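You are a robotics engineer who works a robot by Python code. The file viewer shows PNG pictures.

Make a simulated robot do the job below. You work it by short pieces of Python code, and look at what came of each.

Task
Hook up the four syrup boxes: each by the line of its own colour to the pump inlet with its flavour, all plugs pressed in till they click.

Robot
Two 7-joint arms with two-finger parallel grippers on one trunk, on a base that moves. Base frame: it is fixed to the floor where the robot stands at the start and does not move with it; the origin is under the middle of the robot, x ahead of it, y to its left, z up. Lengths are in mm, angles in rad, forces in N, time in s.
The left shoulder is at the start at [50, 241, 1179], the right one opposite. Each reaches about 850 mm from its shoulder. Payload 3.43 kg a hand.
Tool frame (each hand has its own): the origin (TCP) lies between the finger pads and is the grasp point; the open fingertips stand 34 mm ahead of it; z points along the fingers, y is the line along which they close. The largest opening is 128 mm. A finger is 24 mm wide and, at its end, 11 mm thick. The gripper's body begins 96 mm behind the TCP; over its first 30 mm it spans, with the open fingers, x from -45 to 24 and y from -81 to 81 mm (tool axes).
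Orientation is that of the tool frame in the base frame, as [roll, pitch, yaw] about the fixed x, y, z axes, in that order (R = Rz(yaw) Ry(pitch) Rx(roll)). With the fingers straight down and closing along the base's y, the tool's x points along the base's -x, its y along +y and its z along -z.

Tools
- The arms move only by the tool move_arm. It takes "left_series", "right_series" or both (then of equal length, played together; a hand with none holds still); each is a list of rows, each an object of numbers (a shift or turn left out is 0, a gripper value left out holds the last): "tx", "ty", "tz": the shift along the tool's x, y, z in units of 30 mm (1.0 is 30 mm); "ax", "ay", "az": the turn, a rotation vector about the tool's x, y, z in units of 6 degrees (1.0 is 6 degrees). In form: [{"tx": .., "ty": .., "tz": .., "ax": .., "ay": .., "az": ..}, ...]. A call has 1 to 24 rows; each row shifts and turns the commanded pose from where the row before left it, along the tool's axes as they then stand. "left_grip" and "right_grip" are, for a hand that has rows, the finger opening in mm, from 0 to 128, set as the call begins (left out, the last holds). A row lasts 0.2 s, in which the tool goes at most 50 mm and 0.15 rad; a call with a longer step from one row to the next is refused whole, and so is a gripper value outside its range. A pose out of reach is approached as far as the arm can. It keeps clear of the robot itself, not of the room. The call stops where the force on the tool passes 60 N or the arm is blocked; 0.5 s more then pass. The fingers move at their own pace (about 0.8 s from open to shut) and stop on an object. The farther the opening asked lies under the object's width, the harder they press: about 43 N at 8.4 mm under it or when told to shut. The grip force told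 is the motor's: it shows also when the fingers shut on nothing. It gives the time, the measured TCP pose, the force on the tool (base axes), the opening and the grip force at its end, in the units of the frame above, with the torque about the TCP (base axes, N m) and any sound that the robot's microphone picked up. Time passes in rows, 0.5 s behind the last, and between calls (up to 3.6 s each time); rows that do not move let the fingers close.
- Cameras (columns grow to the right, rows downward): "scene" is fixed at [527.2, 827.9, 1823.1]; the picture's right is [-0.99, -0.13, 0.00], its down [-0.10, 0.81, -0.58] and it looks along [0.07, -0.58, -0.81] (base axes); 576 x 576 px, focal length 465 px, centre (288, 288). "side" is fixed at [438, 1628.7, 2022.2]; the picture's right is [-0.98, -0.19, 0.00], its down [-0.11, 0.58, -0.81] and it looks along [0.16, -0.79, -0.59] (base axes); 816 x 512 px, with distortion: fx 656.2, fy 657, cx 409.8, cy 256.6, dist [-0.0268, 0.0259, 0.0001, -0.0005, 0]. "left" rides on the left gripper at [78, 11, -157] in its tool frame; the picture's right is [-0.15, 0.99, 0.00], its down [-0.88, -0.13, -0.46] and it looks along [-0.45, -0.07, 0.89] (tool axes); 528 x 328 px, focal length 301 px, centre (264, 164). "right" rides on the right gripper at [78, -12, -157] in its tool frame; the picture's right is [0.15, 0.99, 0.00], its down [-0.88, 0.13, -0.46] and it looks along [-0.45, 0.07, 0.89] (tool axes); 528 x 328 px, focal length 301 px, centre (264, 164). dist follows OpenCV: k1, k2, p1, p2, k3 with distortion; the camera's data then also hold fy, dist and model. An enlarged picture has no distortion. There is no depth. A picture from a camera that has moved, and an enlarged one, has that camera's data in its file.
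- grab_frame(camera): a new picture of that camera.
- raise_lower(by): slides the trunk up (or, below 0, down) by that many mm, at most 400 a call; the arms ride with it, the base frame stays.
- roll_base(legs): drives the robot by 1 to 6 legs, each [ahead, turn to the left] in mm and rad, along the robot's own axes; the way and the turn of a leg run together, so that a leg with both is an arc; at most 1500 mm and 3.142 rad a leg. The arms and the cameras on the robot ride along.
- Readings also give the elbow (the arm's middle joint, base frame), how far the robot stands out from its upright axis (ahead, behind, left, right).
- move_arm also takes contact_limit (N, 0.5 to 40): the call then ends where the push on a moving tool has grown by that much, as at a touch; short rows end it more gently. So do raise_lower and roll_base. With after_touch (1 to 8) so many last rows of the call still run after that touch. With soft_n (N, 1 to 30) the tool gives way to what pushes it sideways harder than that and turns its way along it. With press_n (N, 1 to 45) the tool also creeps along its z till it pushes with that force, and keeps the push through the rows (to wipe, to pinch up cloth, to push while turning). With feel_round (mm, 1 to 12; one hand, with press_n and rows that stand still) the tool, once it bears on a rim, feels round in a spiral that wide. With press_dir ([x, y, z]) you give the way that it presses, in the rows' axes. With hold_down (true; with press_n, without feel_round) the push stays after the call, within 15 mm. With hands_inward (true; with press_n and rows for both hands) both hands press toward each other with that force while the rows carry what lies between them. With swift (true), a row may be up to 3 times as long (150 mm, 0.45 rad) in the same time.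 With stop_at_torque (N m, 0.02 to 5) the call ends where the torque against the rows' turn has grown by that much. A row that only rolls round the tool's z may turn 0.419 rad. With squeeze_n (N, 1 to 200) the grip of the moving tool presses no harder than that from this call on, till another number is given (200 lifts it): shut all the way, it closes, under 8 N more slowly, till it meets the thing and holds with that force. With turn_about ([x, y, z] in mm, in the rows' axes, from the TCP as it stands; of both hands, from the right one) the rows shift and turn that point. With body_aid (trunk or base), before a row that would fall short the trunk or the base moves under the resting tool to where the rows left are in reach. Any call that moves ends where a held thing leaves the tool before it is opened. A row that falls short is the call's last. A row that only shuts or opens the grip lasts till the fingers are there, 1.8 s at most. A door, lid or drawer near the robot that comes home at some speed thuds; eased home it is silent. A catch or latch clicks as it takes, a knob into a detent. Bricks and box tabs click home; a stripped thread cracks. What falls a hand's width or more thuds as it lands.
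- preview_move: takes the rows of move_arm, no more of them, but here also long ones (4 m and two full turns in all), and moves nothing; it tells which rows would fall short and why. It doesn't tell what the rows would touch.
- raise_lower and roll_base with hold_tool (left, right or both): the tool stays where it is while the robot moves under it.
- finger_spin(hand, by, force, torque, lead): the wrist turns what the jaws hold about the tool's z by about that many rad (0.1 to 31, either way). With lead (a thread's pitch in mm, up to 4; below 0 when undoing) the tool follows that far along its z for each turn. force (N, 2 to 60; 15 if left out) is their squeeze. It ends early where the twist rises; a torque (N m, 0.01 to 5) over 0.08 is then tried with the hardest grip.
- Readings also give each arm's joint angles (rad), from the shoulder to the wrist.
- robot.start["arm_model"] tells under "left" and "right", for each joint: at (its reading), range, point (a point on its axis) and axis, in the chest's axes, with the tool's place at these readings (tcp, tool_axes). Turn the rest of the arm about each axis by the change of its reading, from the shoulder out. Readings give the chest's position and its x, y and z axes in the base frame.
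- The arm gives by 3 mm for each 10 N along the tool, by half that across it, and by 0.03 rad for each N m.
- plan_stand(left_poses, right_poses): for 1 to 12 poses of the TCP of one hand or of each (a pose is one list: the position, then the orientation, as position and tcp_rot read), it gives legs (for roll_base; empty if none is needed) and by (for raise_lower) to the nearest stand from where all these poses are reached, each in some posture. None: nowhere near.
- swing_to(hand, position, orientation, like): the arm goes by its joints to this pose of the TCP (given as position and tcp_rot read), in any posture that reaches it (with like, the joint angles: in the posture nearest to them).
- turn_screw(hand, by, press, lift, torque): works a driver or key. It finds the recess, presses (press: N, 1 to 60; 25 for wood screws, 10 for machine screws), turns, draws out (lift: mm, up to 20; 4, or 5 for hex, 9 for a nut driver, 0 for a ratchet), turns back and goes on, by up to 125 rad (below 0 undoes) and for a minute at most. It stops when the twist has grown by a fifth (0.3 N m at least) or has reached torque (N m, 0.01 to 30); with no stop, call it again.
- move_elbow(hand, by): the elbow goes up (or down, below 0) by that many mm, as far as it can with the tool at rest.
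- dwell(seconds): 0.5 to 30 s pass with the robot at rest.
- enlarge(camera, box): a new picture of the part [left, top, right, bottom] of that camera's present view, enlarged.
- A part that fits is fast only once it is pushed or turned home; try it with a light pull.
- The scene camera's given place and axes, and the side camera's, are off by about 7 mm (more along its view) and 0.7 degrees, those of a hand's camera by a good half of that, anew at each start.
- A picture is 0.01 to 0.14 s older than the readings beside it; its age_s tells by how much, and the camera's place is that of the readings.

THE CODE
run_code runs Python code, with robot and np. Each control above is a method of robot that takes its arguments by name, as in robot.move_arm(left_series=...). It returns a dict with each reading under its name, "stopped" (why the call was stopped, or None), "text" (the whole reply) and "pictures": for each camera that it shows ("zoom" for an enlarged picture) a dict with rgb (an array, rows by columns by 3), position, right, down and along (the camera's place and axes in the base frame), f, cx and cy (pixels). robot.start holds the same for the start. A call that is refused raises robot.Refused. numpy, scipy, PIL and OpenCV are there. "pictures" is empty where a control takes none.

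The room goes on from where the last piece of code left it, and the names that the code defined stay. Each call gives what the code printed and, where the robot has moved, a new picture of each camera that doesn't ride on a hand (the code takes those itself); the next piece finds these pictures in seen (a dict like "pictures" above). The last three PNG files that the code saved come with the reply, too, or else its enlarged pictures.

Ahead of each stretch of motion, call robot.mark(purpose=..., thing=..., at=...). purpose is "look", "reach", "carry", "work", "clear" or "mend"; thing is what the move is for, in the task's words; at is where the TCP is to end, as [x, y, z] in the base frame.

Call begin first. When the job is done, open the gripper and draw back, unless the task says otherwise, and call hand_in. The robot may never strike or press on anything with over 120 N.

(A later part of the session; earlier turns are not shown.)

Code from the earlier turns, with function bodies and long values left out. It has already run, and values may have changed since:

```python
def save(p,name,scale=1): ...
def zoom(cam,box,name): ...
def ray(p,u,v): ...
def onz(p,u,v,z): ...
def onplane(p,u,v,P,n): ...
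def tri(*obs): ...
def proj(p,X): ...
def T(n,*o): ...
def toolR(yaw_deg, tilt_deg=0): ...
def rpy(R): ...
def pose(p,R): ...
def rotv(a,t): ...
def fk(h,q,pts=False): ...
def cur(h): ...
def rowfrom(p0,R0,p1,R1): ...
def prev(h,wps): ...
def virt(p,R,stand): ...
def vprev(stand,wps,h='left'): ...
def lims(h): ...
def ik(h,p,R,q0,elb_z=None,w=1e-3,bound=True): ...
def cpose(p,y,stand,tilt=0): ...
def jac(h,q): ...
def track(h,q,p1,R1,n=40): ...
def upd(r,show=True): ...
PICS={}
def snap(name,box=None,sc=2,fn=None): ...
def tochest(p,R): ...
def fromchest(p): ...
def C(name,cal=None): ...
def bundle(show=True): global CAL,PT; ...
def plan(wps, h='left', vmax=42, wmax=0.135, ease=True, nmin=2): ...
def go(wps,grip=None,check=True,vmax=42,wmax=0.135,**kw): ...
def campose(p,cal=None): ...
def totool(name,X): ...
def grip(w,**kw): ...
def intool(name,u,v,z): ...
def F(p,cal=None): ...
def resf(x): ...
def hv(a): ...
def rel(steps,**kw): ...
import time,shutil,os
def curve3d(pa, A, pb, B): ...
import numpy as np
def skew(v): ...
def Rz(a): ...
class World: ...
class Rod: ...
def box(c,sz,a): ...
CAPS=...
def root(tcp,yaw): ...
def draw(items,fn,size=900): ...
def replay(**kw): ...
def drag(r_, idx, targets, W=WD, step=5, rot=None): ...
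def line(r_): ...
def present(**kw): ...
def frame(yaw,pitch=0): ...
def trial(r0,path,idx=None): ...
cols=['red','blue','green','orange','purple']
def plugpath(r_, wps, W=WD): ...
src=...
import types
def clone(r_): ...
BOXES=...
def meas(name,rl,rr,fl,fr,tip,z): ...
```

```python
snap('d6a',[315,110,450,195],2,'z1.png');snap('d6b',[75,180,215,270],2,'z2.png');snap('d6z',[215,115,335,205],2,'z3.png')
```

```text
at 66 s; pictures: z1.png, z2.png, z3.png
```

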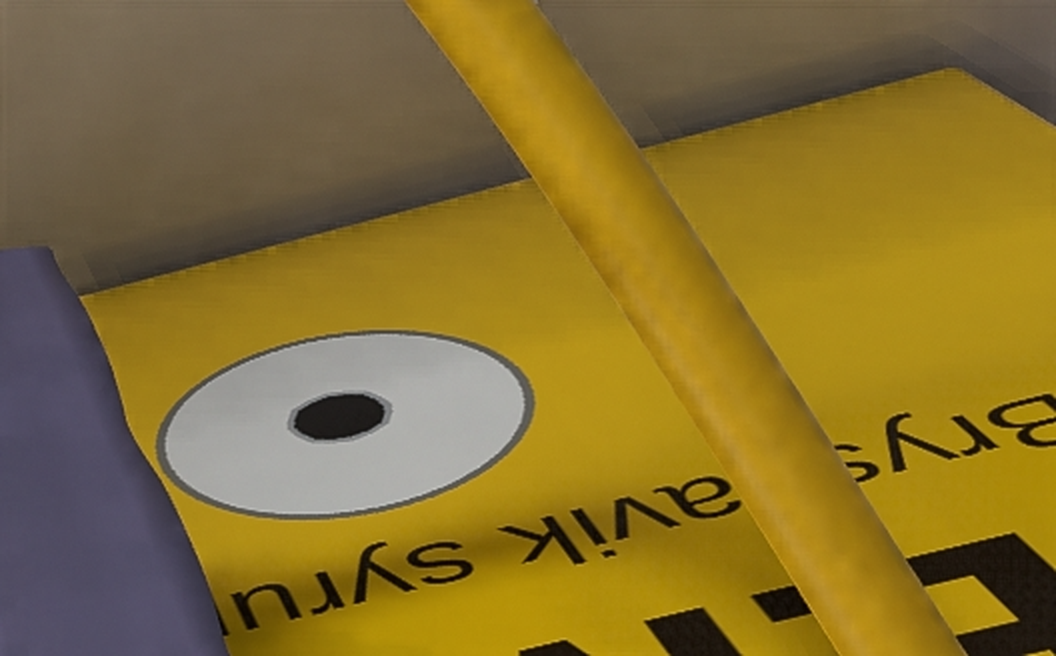

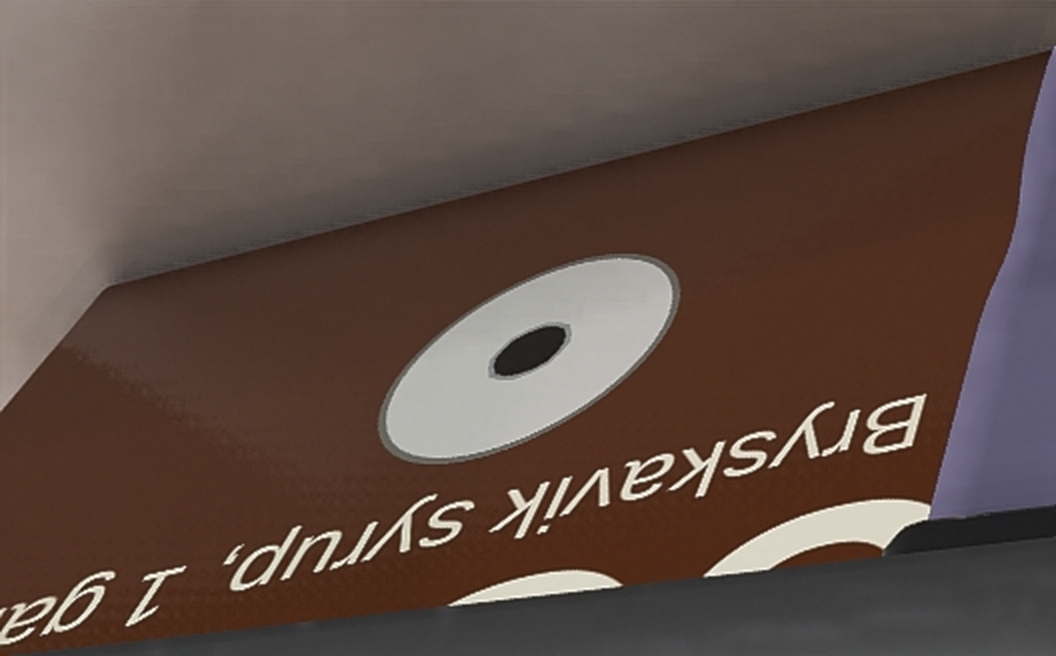

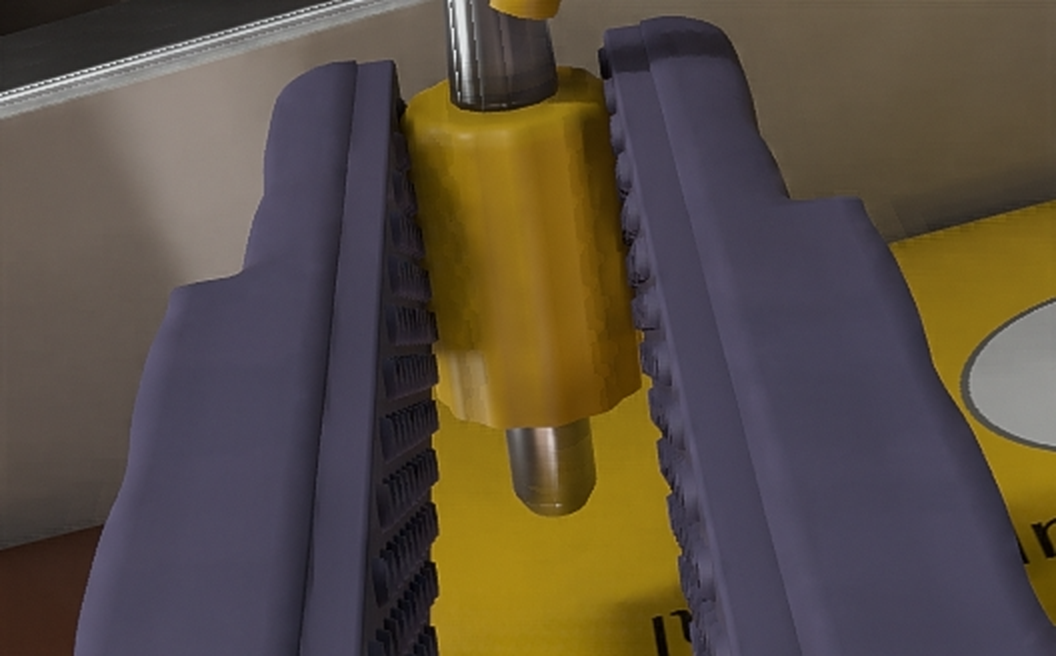

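```python
def port(name,e1,e2,hole,zb=860.7):
    a=onz(C(name),*e1,zb);b=onz(C(name),*e2,zb);d=(b-a)/np.linalg.norm(b-a)
    if d[1]<0:d=-d
    n=np.array([d[1],-d[0],0]);X=onplane(C(name),*hole,a,n)
    print(a,b,'heading %.2f'%np.degrees(np.arctan2(n[1],n[0])),'port',X);return X,np.degrees(np.arctan2(n[1],n[0]))
PL,HL=port('d6a',(82,296),(950,68),(340,416))
PC,HC=port('d6b',(108,287),(1050,50),(530,351))
print(tri((C('d6a'),340,416),(C('L0'),518,382)),tri((C('d6b'),530,351),(C('L0'),339,407)))
print([onplane(C('d6a'),*uv,PL,hv(HL)[0]) for uv in [(156,446),(535,402),(289,424),(391,409)]])
print(meas('d6z',(400,126),(613,95),(438,395),(643,378),(555,502),24.5))
```

```text
[457.34 148.84 860.7 ] [460.78 250.56 860.7 ] heading -1.94 port [457.98 167.95 903.2 ]
[ 458.54 -106.35  860.7 ] [464.4  37.4 860.7] heading -2.34 port [461.9  -23.94 903.29]
(array([455.36, 167.08, 908.37]), [0.4, 0.4]) (array([456.92, -18.08, 911.51]), [0.1, 0.1])
[array([457.36, 149.41, 899.88]), array([458.58, 185.57, 909.91]), array([457.81, 162.91, 902.23]), array([458.15, 172.87, 904.35])]
wr 18.66 wf 18.98 len 39.77 tip [-30.57  -0.53  24.5 ] front [-18.08  -0.36  24.5 ] ang -1.0
at 66 s; pictures: none, as the robot has not moved
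```

```python
PL=onz(C('d6a'),340,416,904.7);h,l=hv(-2.0)
t=PL-h*35+l*0.5+[0,0,25];print(PL,t)
go([(t+[-6,-12,5],-3),(t,-2.0)],vmax=24)
snap('d7z',[215,120,335,210],2,'z1.png')
```

```text
[457.09 167.68 904.7 ] [422.13 169.4  929.7 ]
t 67.7 stop None L [420.5, 166.8, 930.5] [-3.136, -0.006, 3.109] F [1.6, -1.2, 0.2] Tq [-0.02, 0.04, -0.07] w 17.2 42.9
   q [1.403, 1.124, -1.646, 2.45, 1.349, -1.478, 2.896] elb [711.0, 250.0, 1197.3] base [202.6, 458.6, -1.589] chest [201.8, 458.1, 1224.1]
   * left joints allow a turn about the tool's z of [5.934, 0.0]
at 68 s; pictures: scene, side, z1.png
```

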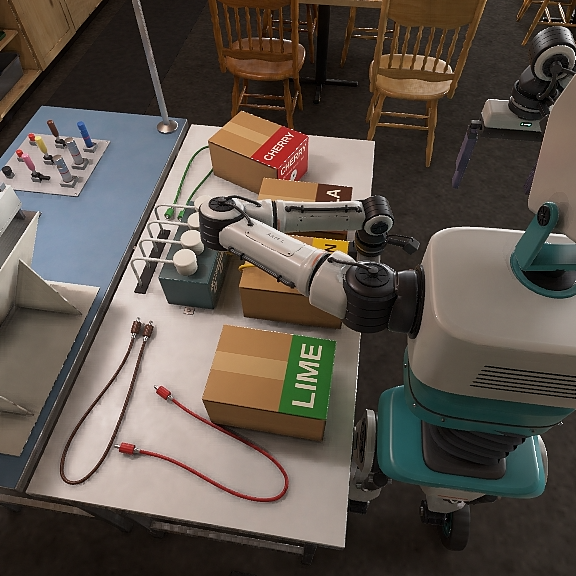

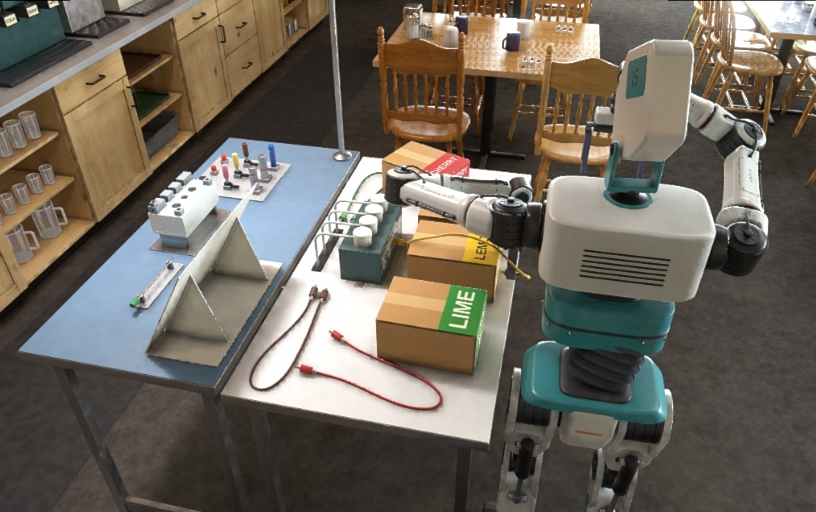

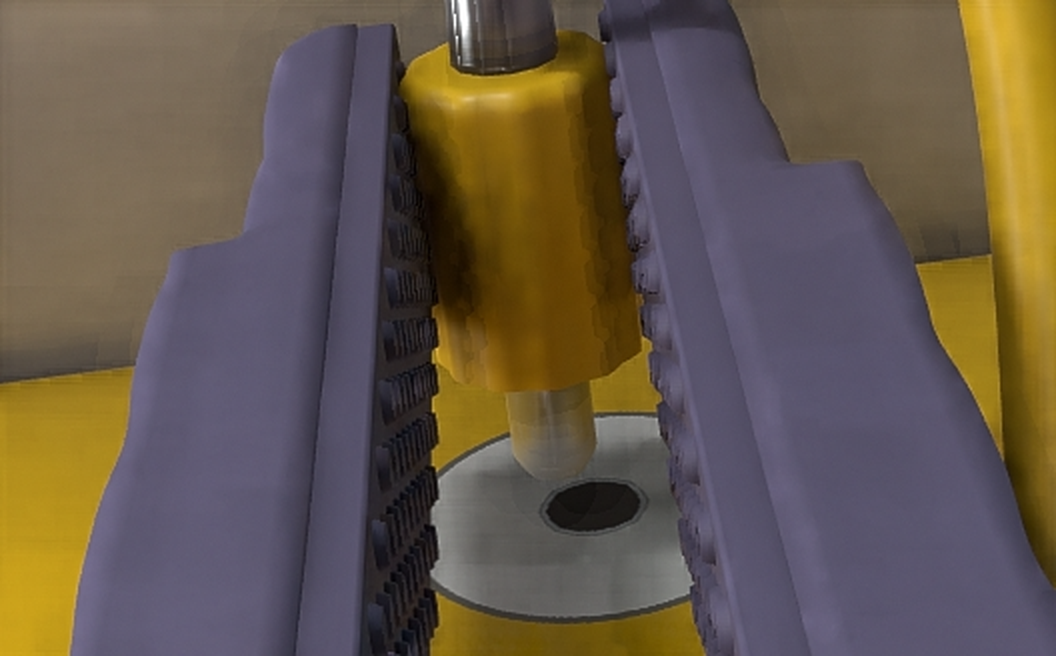

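```python
def holefix(name,hole,tip,z=25):
    a=intool(name,*hole,z);b=intool(name,*tip,z);print('hole',a,'tip',b,'diff',a-b);return a-b
holefix('d7z',(594,505),(555,465))
print([intool('d7z',*uv,25) for uv in [(540,511),(649,499)]],[intool('b2z',*uv,24) for uv in [(511,474),(621,462)]])
port('d7z',(0,383),(990,254),(594,505));print(campose(PICS['d7z'])[3])
port('b2a',(0,227),(890,110),(185,380));print(campose(PICS['b2a'])[3])
```

```text
hole [-35.78   2.62  25.  ] tip [-30.8   -0.54  25.  ] diff [-4.98  3.16  0.  ]
[array([-35.69,  -2.6 ,  25.  ]), array([-35.89,   7.92,  25.  ])] [array([-30.57,  -4.76,  24.  ]), array([-30.8,   5.7,  24. ])]
[455.05 100.93 860.7 ] [458.79 215.16 860.7 ] heading -1.87 port [457.24 167.74 903.47]
[420.78 166.44 929.9 ]
[774.64 124.13 860.7 ] [779.38 230.4  860.7 ] heading -2.56 port [775.07 133.77 901.97]
[740.02  73.71 928.42]
at 68 s; pictures: none, as the robot has not moved
```

```python
robot.mark(purpose='work',thing='press the yellow plug into the LEMON box port',at=[439,169,930])
r=rel([(-1,3.2,-0.7),(-1,0,0)]+[(-2.5,0,0)]*9,contact_limit=17)
snap('d8z',[215,120,335,210],2,'z1.png')
```

```text
t 69.8 stop stopped in row 8 (left hand): the force on the tool changed by as much as was asked; the commanded pose now lies on the row's line, as far along as the tool got L [427.4, 169.9, 932.5] [-3.135, -0.035, 3.1] F [-2.9, -0.5, 0.0] Tq [0.04, 0.1, -0.07] w 17.2 42.5
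   q [1.396, 1.19, -1.63, 2.471, 1.361, -1.447, 2.838] elb [722.2, 267.7, 1199.8] base [202.8, 458.6, -1.589] chest [201.3, 458.1, 1224.1]
   * left joints allow a turn about the tool's z of [5.76, -0.175]
   * stopped in row 8 (left hand) the force on the tool changed by as much as was asked; the commanded pose now lies on the row's line, as far along as the tool got
at 70 s; pictures: scene, side, z1.png
```

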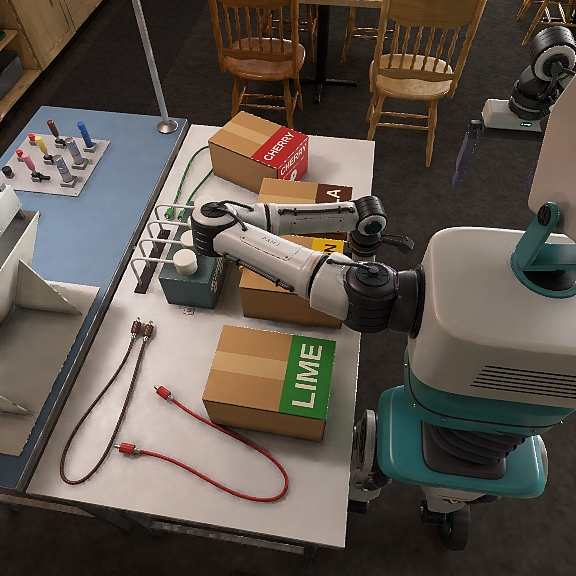

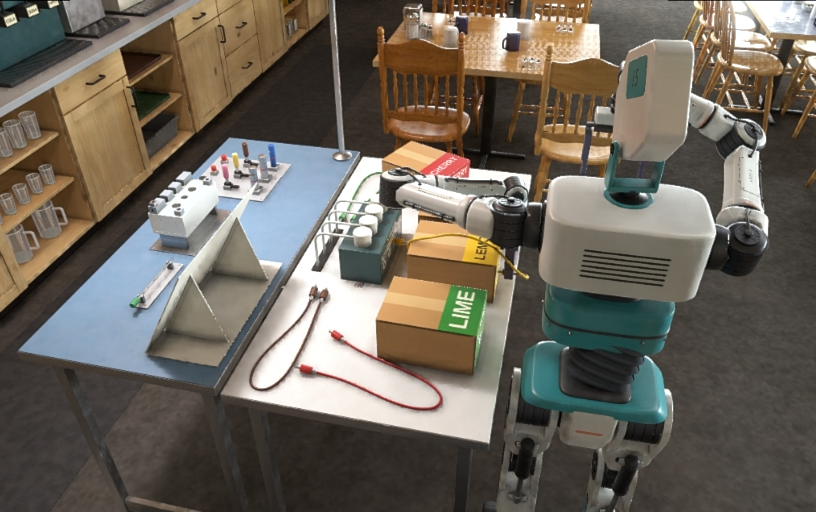

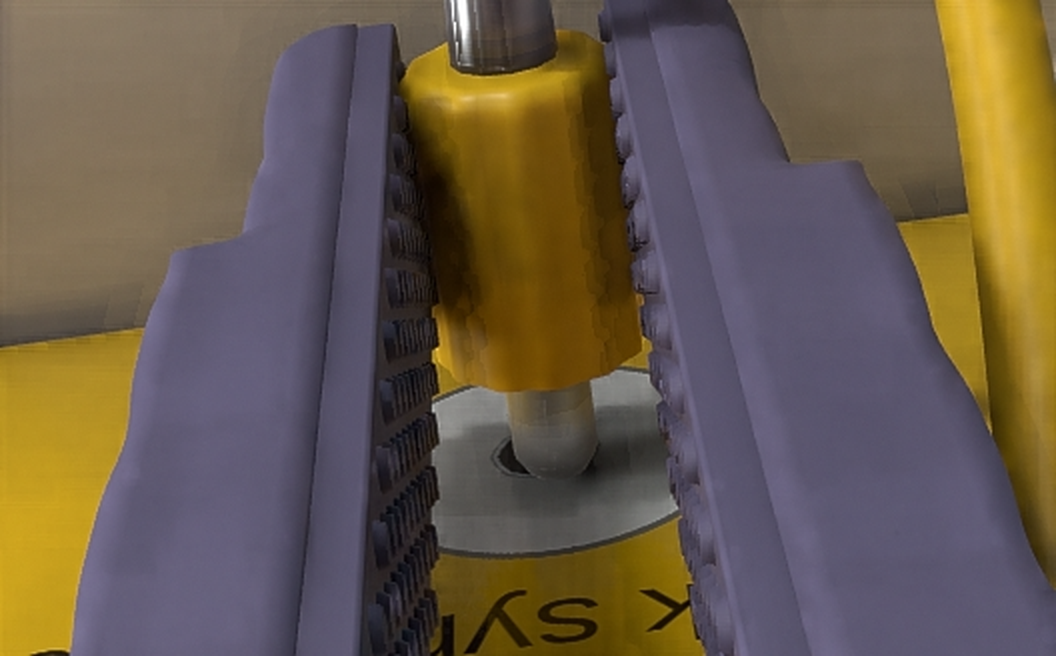

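```python
def onface(name,u,v,xt):
    _,_,Rt,tp=campose(PICS[name]); return totool(name,onplane(C(name),u,v,tp+Rt[:,0]*xt,Rt[:,0]))
snap('d8y',[245,155,305,205],2,'z1.png')
print(onface('d8z',547,448,-30.8),onface('d8z',555,465,-30.8))
port('d8z',(0,347),(968,214),(547,448));print(campose(PICS['d8z'])[3],rpy(campose(PICS['d8z'])[2])*1000)
```

```text
[-30.8   -1.15  28.35] [-30.8   -0.54  25.  ]
[455.2  105.36 860.7 ] [459.01 216.77 860.7 ] heading -1.96 port [457.34 167.75 902.51]
[427.71 170.33 931.91] [-3134.87   -36.75  3099.96]
at 70 s; pictures: z1.png
```

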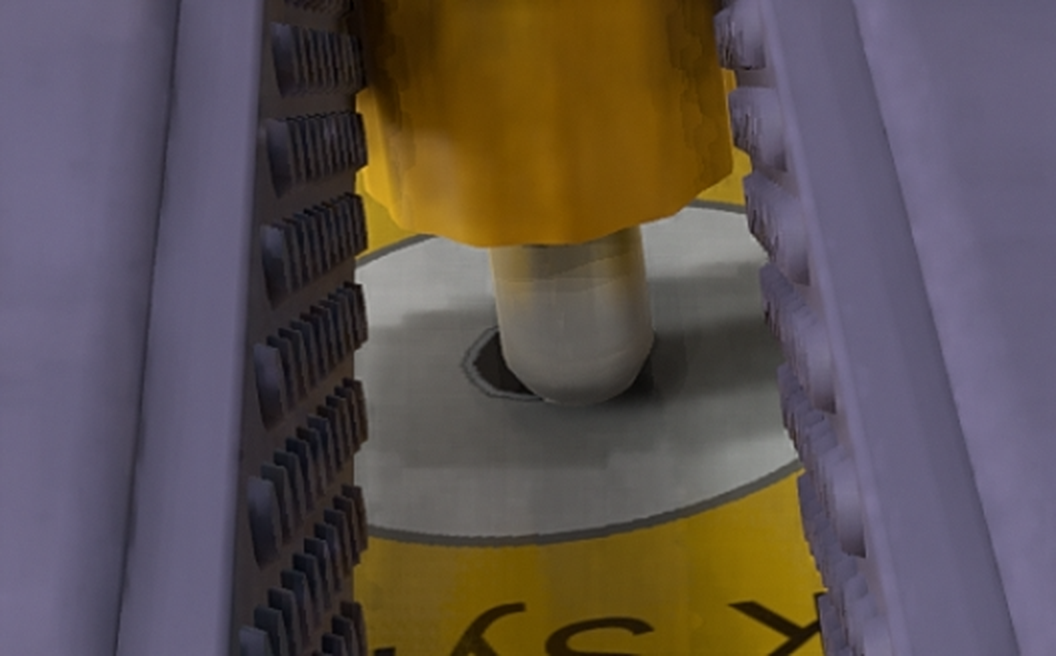

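```python
p0,R0=cur('left');R1=toolR(-2.0)
tip=np.array([-30.8,-0.54,25.]);hole=p0+R0@np.array([-30.8,-1.2,28.3])
p1=hole-R1@tip-hv(-2)[0]*2.5
rows=[rowfrom(p0,R0,p1,R1),{}]
r=upd(robot.move_arm(left_series=rows))
snap('d9z',[215,120,335,210],2,'z1.png')
```

```text
t 70.4 stop None L [427.4, 169.1, 929.3] [3.14, 0.007, 3.112] F [0.8, -1.2, 1.5] Tq [0.03, -0.01, -0.07] w 17.2 43.2
   q [1.393, 1.133, -1.641, 2.454, 1.344, -1.489, 2.894] elb [713.0, 251.5, 1194.5] base [202.7, 458.6, -1.589] chest [201.7, 457.8, 1224.1]
   * left joints allow a turn about the tool's z of [5.934, 0.0]
at 70 s; pictures: scene, side, z1.png
```

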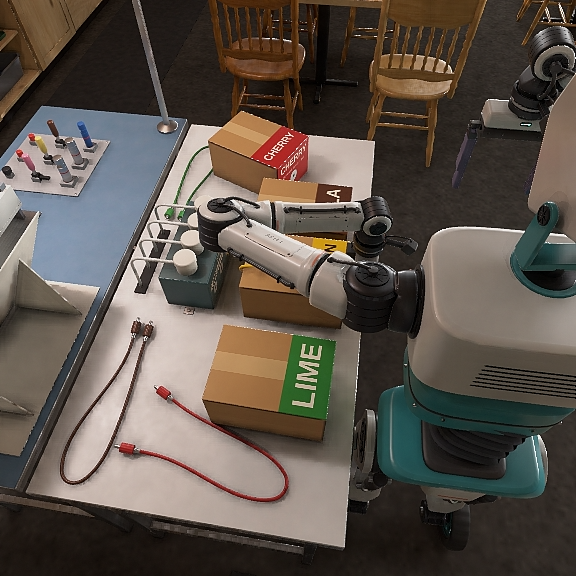

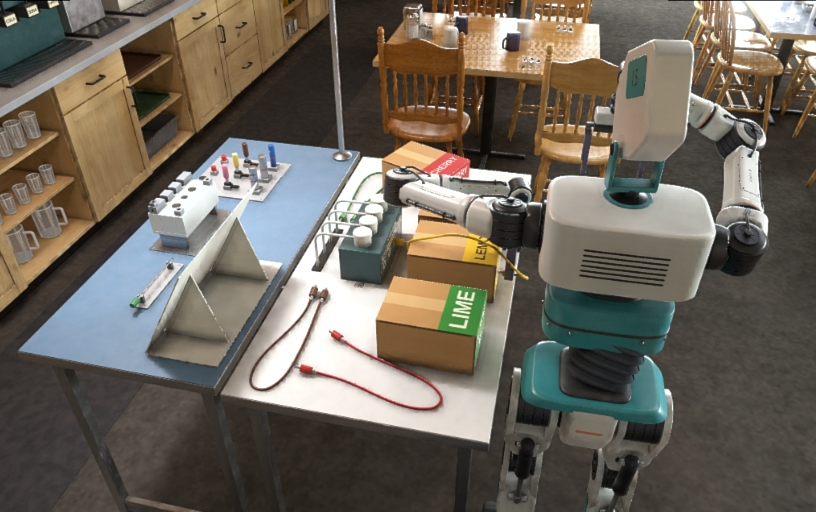

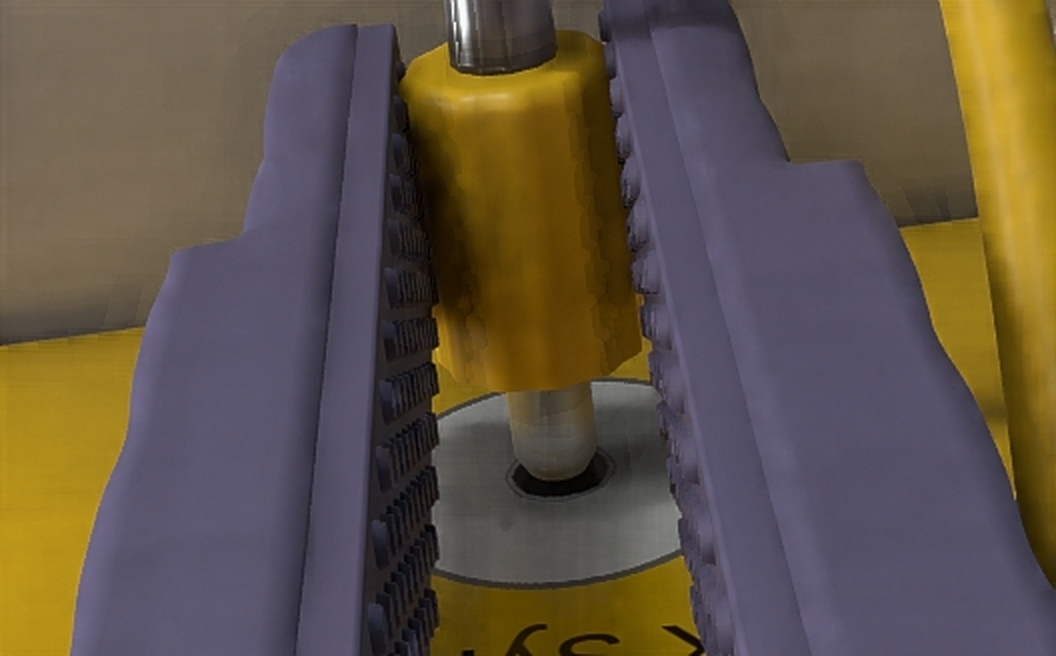

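```python
r=rel([(-1.5,0.3,0.4)]+[(-2.2,0,0)]*10,contact_limit=22)
snap('d10z',[215,120,335,210],2,'z1.png')
```

```text
t 72.8 stop None L [440.5, 168.4, 930.0] [-3.138, -0.015, 3.107] F [-18.4, -0.2, 6.2] Tq [0.05, 0.41, -0.05] w 17.2 42.5
   q [1.386, 1.223, -1.634, 2.459, 1.351, -1.454, 2.803] elb [725.0, 277.3, 1197.6] base [202.5, 458.6, -1.589] chest [200.4, 458.2, 1223.7]
   * left joints allow a turn about the tool's z of [5.76, -0.175]
   * heard snap
at 73 s; pictures: scene, side, z1.png
```

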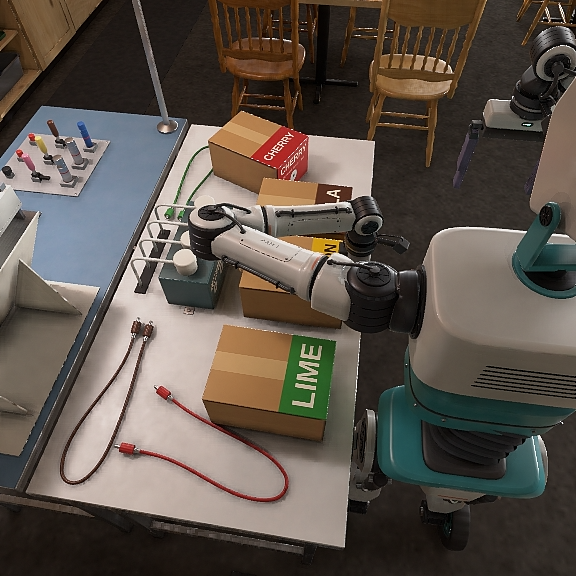

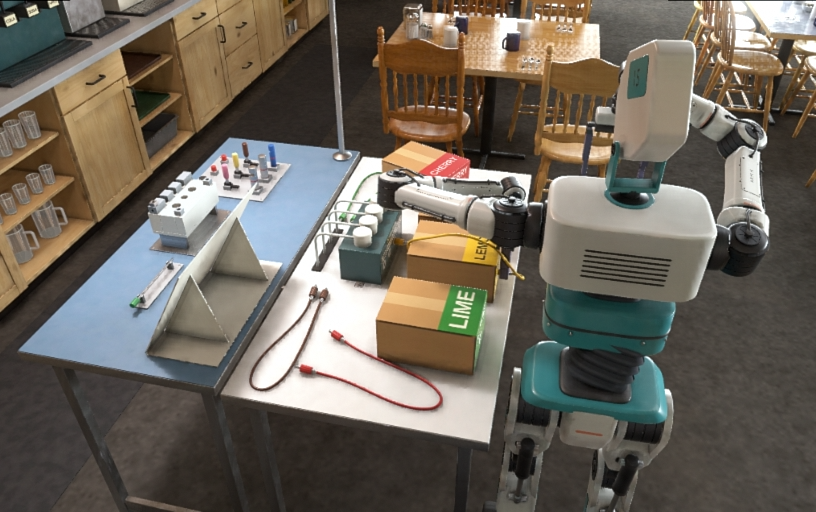

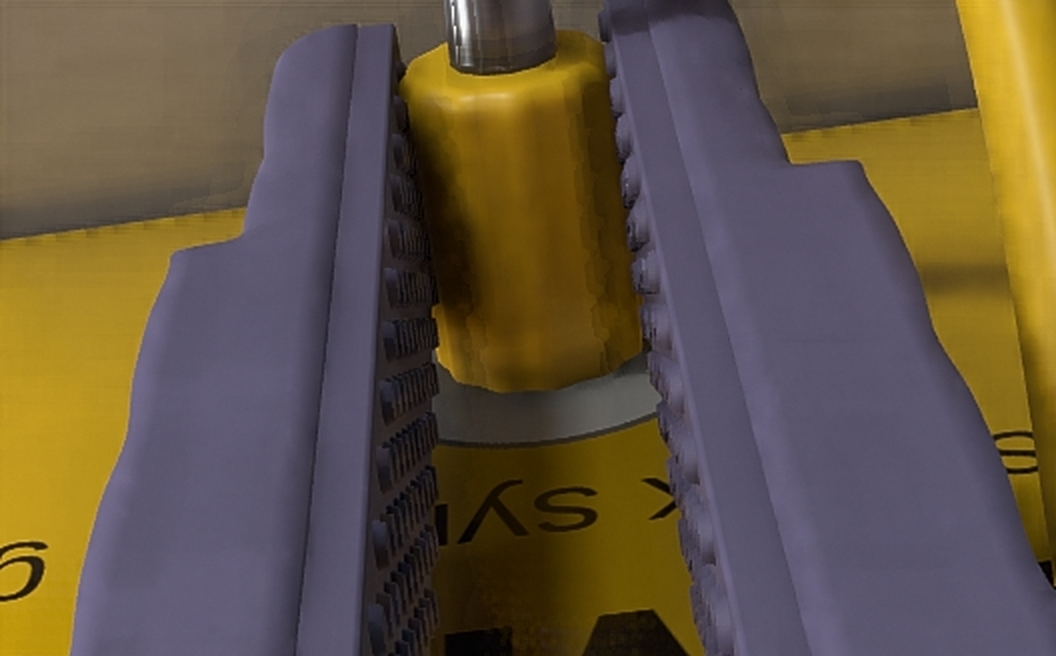

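```python
r=rel([(4.5,0,-0.7),(5,0,-0.7),(3.5,0,0),(0,0,0),(0,0,0)])
snap('d11z',[215,120,335,210],2,'z1.png')
Y1=zoom('side',[380,205,560,305],'z2.png')
```

```text
t 73.9 stop None L [440.0, 170.1, 929.8] [-3.139, 0.012, 3.113] F [5.2, -2.9, 2.5] Tq [-0.04, -0.07, -0.11] w 17.2 42.9
   q [1.386, 1.183, -1.632, 2.459, 1.34, -1.489, 2.848] elb [720.5, 266.5, 1195.0] base [202.8, 458.6, -1.589] chest [202.3, 459.0, 1223.7]
   * left_mean force [4.12, -3.13, 2.86]
   * right_mean force [0.15, 0.42, -0.08]
   * left joints allow a turn about the tool's z of [5.76, -0.175]
at 74 s; pictures: scene, side, z1.png, z2.png
```

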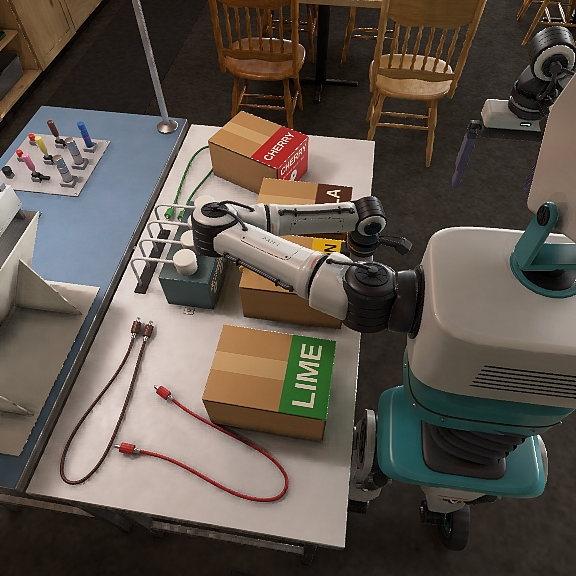

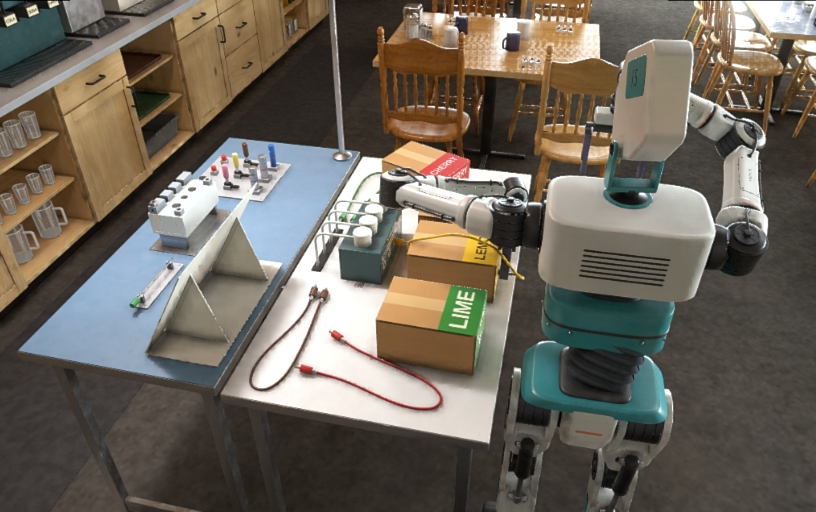

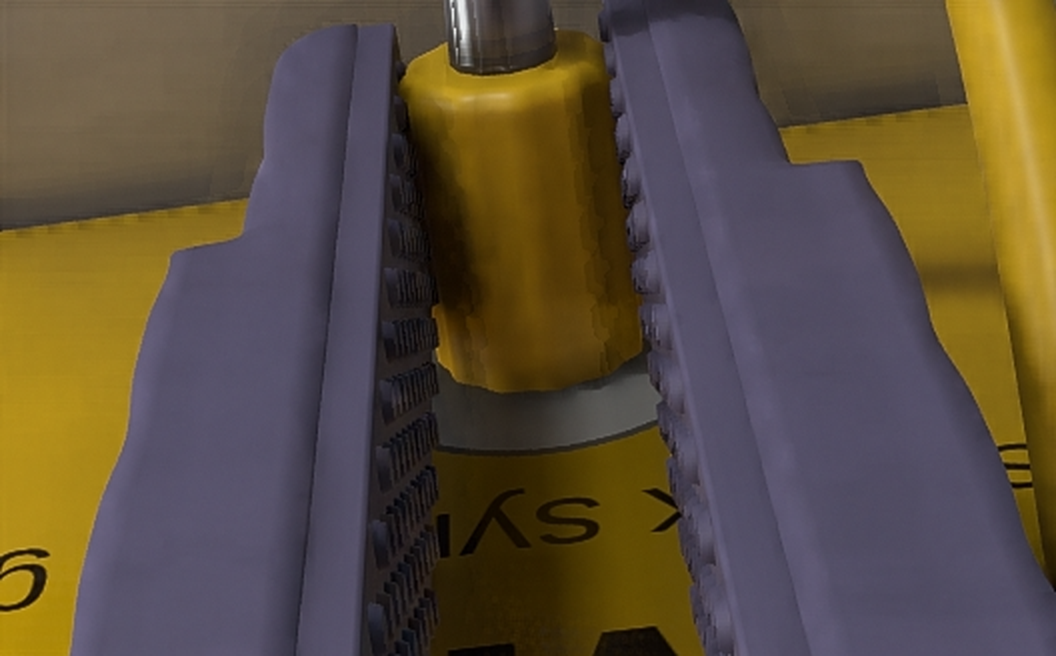

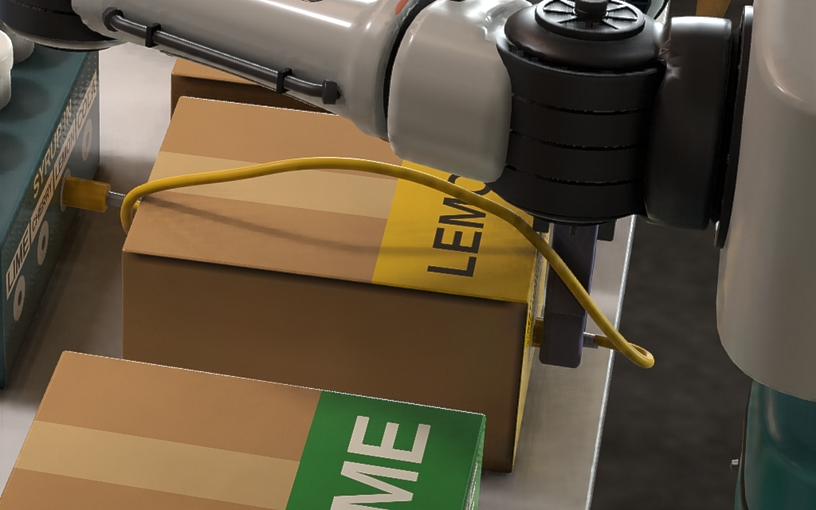

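```python
Y2=zoom('scene',[45,300,305,530],'z1.png')
Y3=zoom('side',[240,275,460,420],'z2.png')
Y4=zoom('scene',[120,305,170,355],'z3.png')
```

```text
at 74 s; pictures: z1.png, z2.png, z3.png
```

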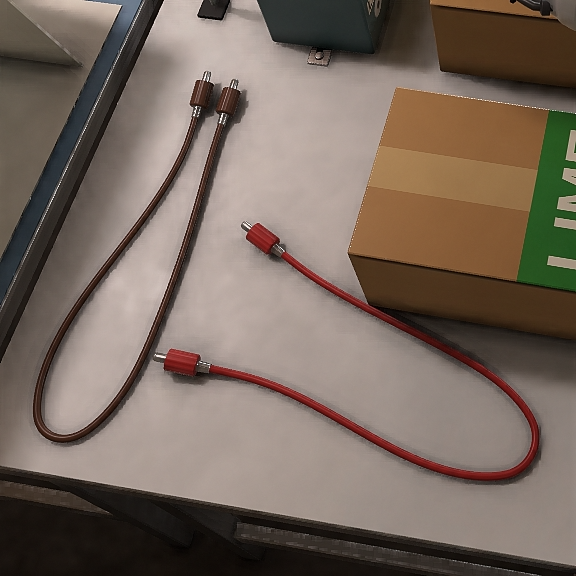

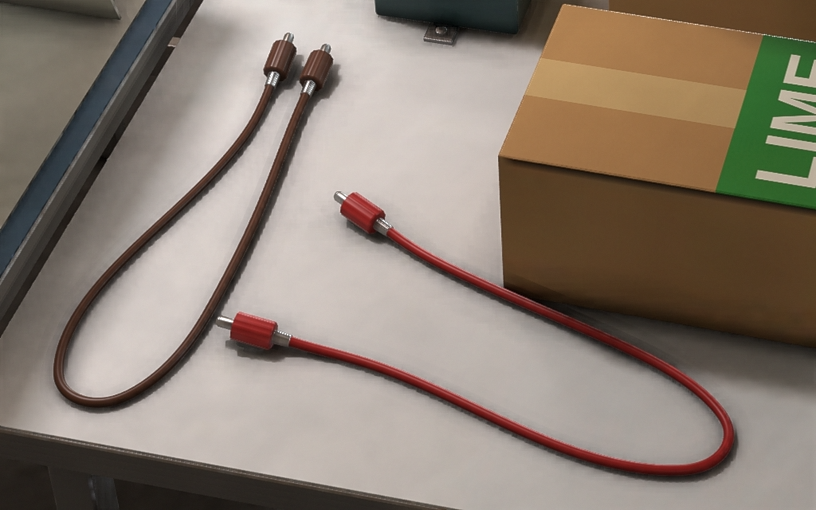

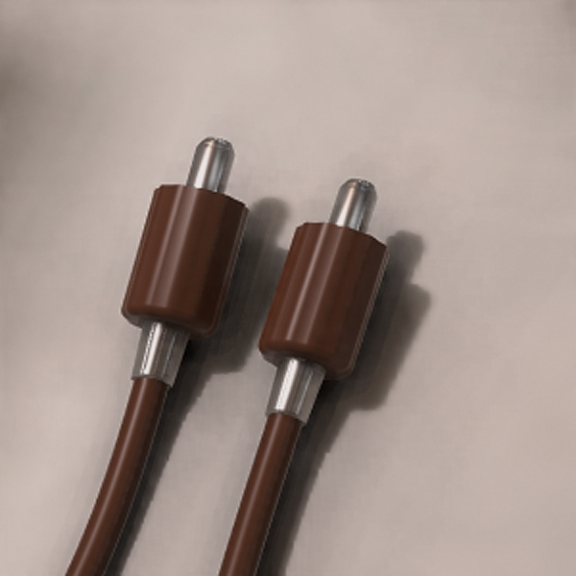

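```python
src=src.replace("        s.lag=en(s.Q,True)[4]\n","""        s.lag=en(s.Q,True)[4]
        My=getattr(s,'My',None)
        if My:
            th=s.th;m=np.linalg.norm(th,axis=1);ex=np.maximum(m-My/s.k,0)*0.15
            D=Rot.from_rotvec(th*(ex/np.maximum(m,1e-9))[:,None]).as_matrix()
            s.rest=s.rest@D;s.Q=D.transpose(0,2,1)@s.Q
""")
rod=types.ModuleType('rod'); exec(src,rod.__dict__)
brn=[(223,124),(212,155),(197,210),(178,270),(157,325),(133,378),(105,418),(78,436),(55,438),(40,425),(38,395),(52,345),(85,290),(125,240),(165,188),(187,148),(197,117)]
BRN=np.array([onz(F(Y2),*a,863.6) for a in brn]);print(BRN[:,:2].round().tolist(),np.linalg.norm(np.diff(BRN,axis=0),axis=1).sum())
red=[(284,254),(315,279),(360,304),(410,330),(465,358),(505,387),(530,420),(536,445),(522,469),(490,476),(440,468),(385,445),(330,413),(280,388),(240,375),(210,369)]
RED=np.array([onz(F(Y2),*a,863.6) for a in red]);print(RED[:,:2].round().tolist(),np.linalg.norm(np.diff(RED,axis=0),axis=1).sum())
for n,a,b in [('brB tip',(235,80),(327,45)),('brA tip',(208,72),(290,35)),('brB end',(223,124),(305,94)),('brA end',(197,117),(271,86)),('rA tip',(242,225),(336,195)),('rA end',(284,254),(388,232)),('rB tip',(155,357),(218,321)),('rB end',(210,369),(290,341))]:
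    print(n,tri((F(Y2),*a),(F(Y3),*b)))
YLINE=np.array([[729,74,905],[700,110,915],[700,160,960],[692,190,997],[640,205,1020],[580,210,1040],[520,215,1030],[460,225,1000],[410,220,950],[385,195,915],[415,170,905]],float)
def world(extra=()):
    c=list(CAPS)
    for L in extra: c+=[(L[i],L[i+1],3.6) for i in range(len(L)-1)]
    return rod.World(list(BOXES.values()),c)
VARS=[dict(EI=8500.,w=0.0006,wp=0.2,mu=0.6,My=None),dict(EI=8500.,w=0.0007,wp=0.22,mu=0.8,My=130.),dict(EI=8500.,w=0.0006,wp=0.2,mu=0.5,My=70.)]
def mk(pts,h0,h1,v,W):
    v=dict(v);My=v.pop('My');r_=rod.Rod(pts,h0,h1,N=18,**v);r_.My=My;r_.x0[2]=870;r_.settle(W,3);return r_
def rootT(tcp,yaw,tilt=0):
    R=toolR(yaw,tilt);return np.array(tcp,float)+R@np.array([23,0,25.]),R@np.diag([1,-1,-1.])
def run(r_,wps,W,verbose=False):
    out=[]
    for w_ in wps:
        r_.move(W,*rootT(*w_),step=7,iters=8);r_.settle(W,2);out.append(line(r_))
        if verbose: print('    ',w_,'plug',r_.P()[-3].round(),'F',(-r_.G.sum(0)).round(1))
    r_.settle(W,15);out.append(line(r_));P2=r_.P();d=P2[-1]-P2[-5]
    print('  rest',P2[-3].round(),'yaw',round(np.degrees(np.arctan2(d[1],d[0]))),'pitch',round(np.degrees(np.arcsin(d[2]/42))),'F',(-r_.G.sum(0)).round(1),'M0',round(r_.k*np.linalg.norm(r_.th[0])))
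    return out
W1=world([YLINE])
t0=time.time()
wp=[([915,320,960],-98),([850,330,1100],-105),([700,280,1150],-115),([560,130,1150],-115),([460,-30,1130],-85),([420,-60,1040],-40),([422,-28,930],-2),([440,-24,930],-2)]
items=[]
for v,c in zip(VARS,cols):
    r_=mk(BRN,-95,-90,v,W1);o=run(r_,wp,W1,True);items+=[(o[-1],c)]
print(time.time()-t0)
draw(items,'z1.png')
```

```text
[[918.0, 339.0], [918.0, 376.0], [914.0, 438.0], [913.0, 501.0], [915.0, 556.0], [921.0, 606.0], [934.0, 642.0], [952.0, 660.0], [972.0, 664.0], [989.0, 655.0], [1001.0, 630.0], [1006.0, 586.0], [996.0, 531.0], [975.0, 478.0], [954.0, 418.0], [947.0, 371.0], [948.0, 334.0]] 704.3113834646902
[[815.0, 473.0], [779.0, 495.0], [730.0, 514.0], [678.0, 533.0], [622.0, 552.0], [582.0, 574.0], [556.0, 600.0], [548.0, 620.0], [558.0, 641.0], [585.0, 650.0], [629.0, 648.0], [680.0, 635.0], [735.0, 615.0], [785.0, 599.0], [825.0, 592.0], [853.0, 590.0]] 641.2535511277903
brB tip (array([916.3 , 290.39, 874.71]), [0.2, 0.2])
brA tip (array([948.55, 283.78, 874.53]), [0.2, 0.2])
brB end (array([919.12, 338.71, 863.62]), [1.5, 1.5])
brA end (array([948.9 , 333.33, 862.73]), [0.7, 0.7])
rA tip (array([861.71, 451.96, 872.26]), [0.2, 0.2])
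rA end (array([816.44, 472.97, 862.99]), [1.2, 1.2])
rB tip (array([905.33, 586.69, 870.41]), [0.7, 0.7])
rB end (array([853.8 , 589.79, 864.52]), [0.6, 0.6])
     ([915, 320, 960], -98) plug [948. 307. 870.] F [ 0.   0.1 -0.2]
     ([850, 330, 1100], -105) plug [949. 290. 871.] F [-0.   0.1 -0.4]
     ([700, 280, 1150], -115) plug [945. 283. 872.] F [ 0.   0.  -0.4]
     ([560, 130, 1150], -115) plug [894. 237. 874.] F [ 0.1  0.1 -0.3]
     ([460, -30, 1130], -85) plug [859. 238. 873.] F [ 0.3  0.2 -0.3]
     ([420, -60, 1040], -40) plug [724. 266. 870.] F [ 0.3  0.3 -0.3]
     ([422, -28, 930], -2) plug [683. 272. 870.] F [ 0.4  0.2 -0.2]
     ([440, -24, 930], -2) plug [679. 272. 870.] F [ 0.4  0.2 -0.1]
  rest [667. 270. 870.] yaw 14 pitch 1 F [ 0.4  0.3 -0.1] M0 94
     ([915, 320, 960], -98) plug [948. 307. 870.] F [ 0.   0.1 -0.2]
     ([850, 330, 1100], -105) plug [948. 298. 871.] F [-0.   0.1 -0.5]
     ([700, 280, 1150], -115) plug [945. 290. 872.] F [-0.   0.1 -0.4]
     ([560, 130, 1150], -115) plug [918. 262. 873.] F [ 0.1  0.1 -0.4]
     ([460, -30, 1130], -85) plug [850. 238. 872.] F [ 0.3  0.2 -0.3]
     ([420, -60, 1040], -40) plug [776. 262. 872.] F [ 0.4  0.3 -0.4]
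     ([422, -28, 930], -2) plug [749. 268. 869.] F [0.5 0.3 0.1]
     ([440, -24, 930], -2) plug [745. 268. 870.] F [ 0.5  0.2 -0.2]
  rest [734. 267. 870.] yaw 13 pitch 3 F [ 0.5  0.2 -0.2] M0 112
     ([915, 320, 960], -98) plug [948. 307. 870.] F [ 0.   0.1 -0.2]
     ([850, 330, 1100], -105) plug [948. 286. 871.] F [-0.   0.1 -0.4]
     ([700, 280, 1150], -115) plug [945. 277. 872.] F [ 0.   0.  -0.4]
     ([560, 130, 1150], -115) plug [905. 243. 873.] F [ 0.1  0.1 -0.3]
     ([460, -30, 1130], -85) plug [834. 237. 872.] F [ 0.3  0.2 -0.3]
     ([420, -60, 1040], -40) plug [777. 264. 871.] F [ 0.6  0.1 -0.2]
     ([422, -28, 930], -2) plug [752. 264. 870.] F [ 0.3  0.2 -0.2]
     ([440, -24, 930], -2) plug [728. 262. 870.] F [ 0.3  0.2 -0.2]
  rest [706. 260. 870.] yaw 9 pitch 3 F [ 0.3  0.2 -0.2] M0 68
25.924647569656372
at 74 s; pictures: z1.png
```

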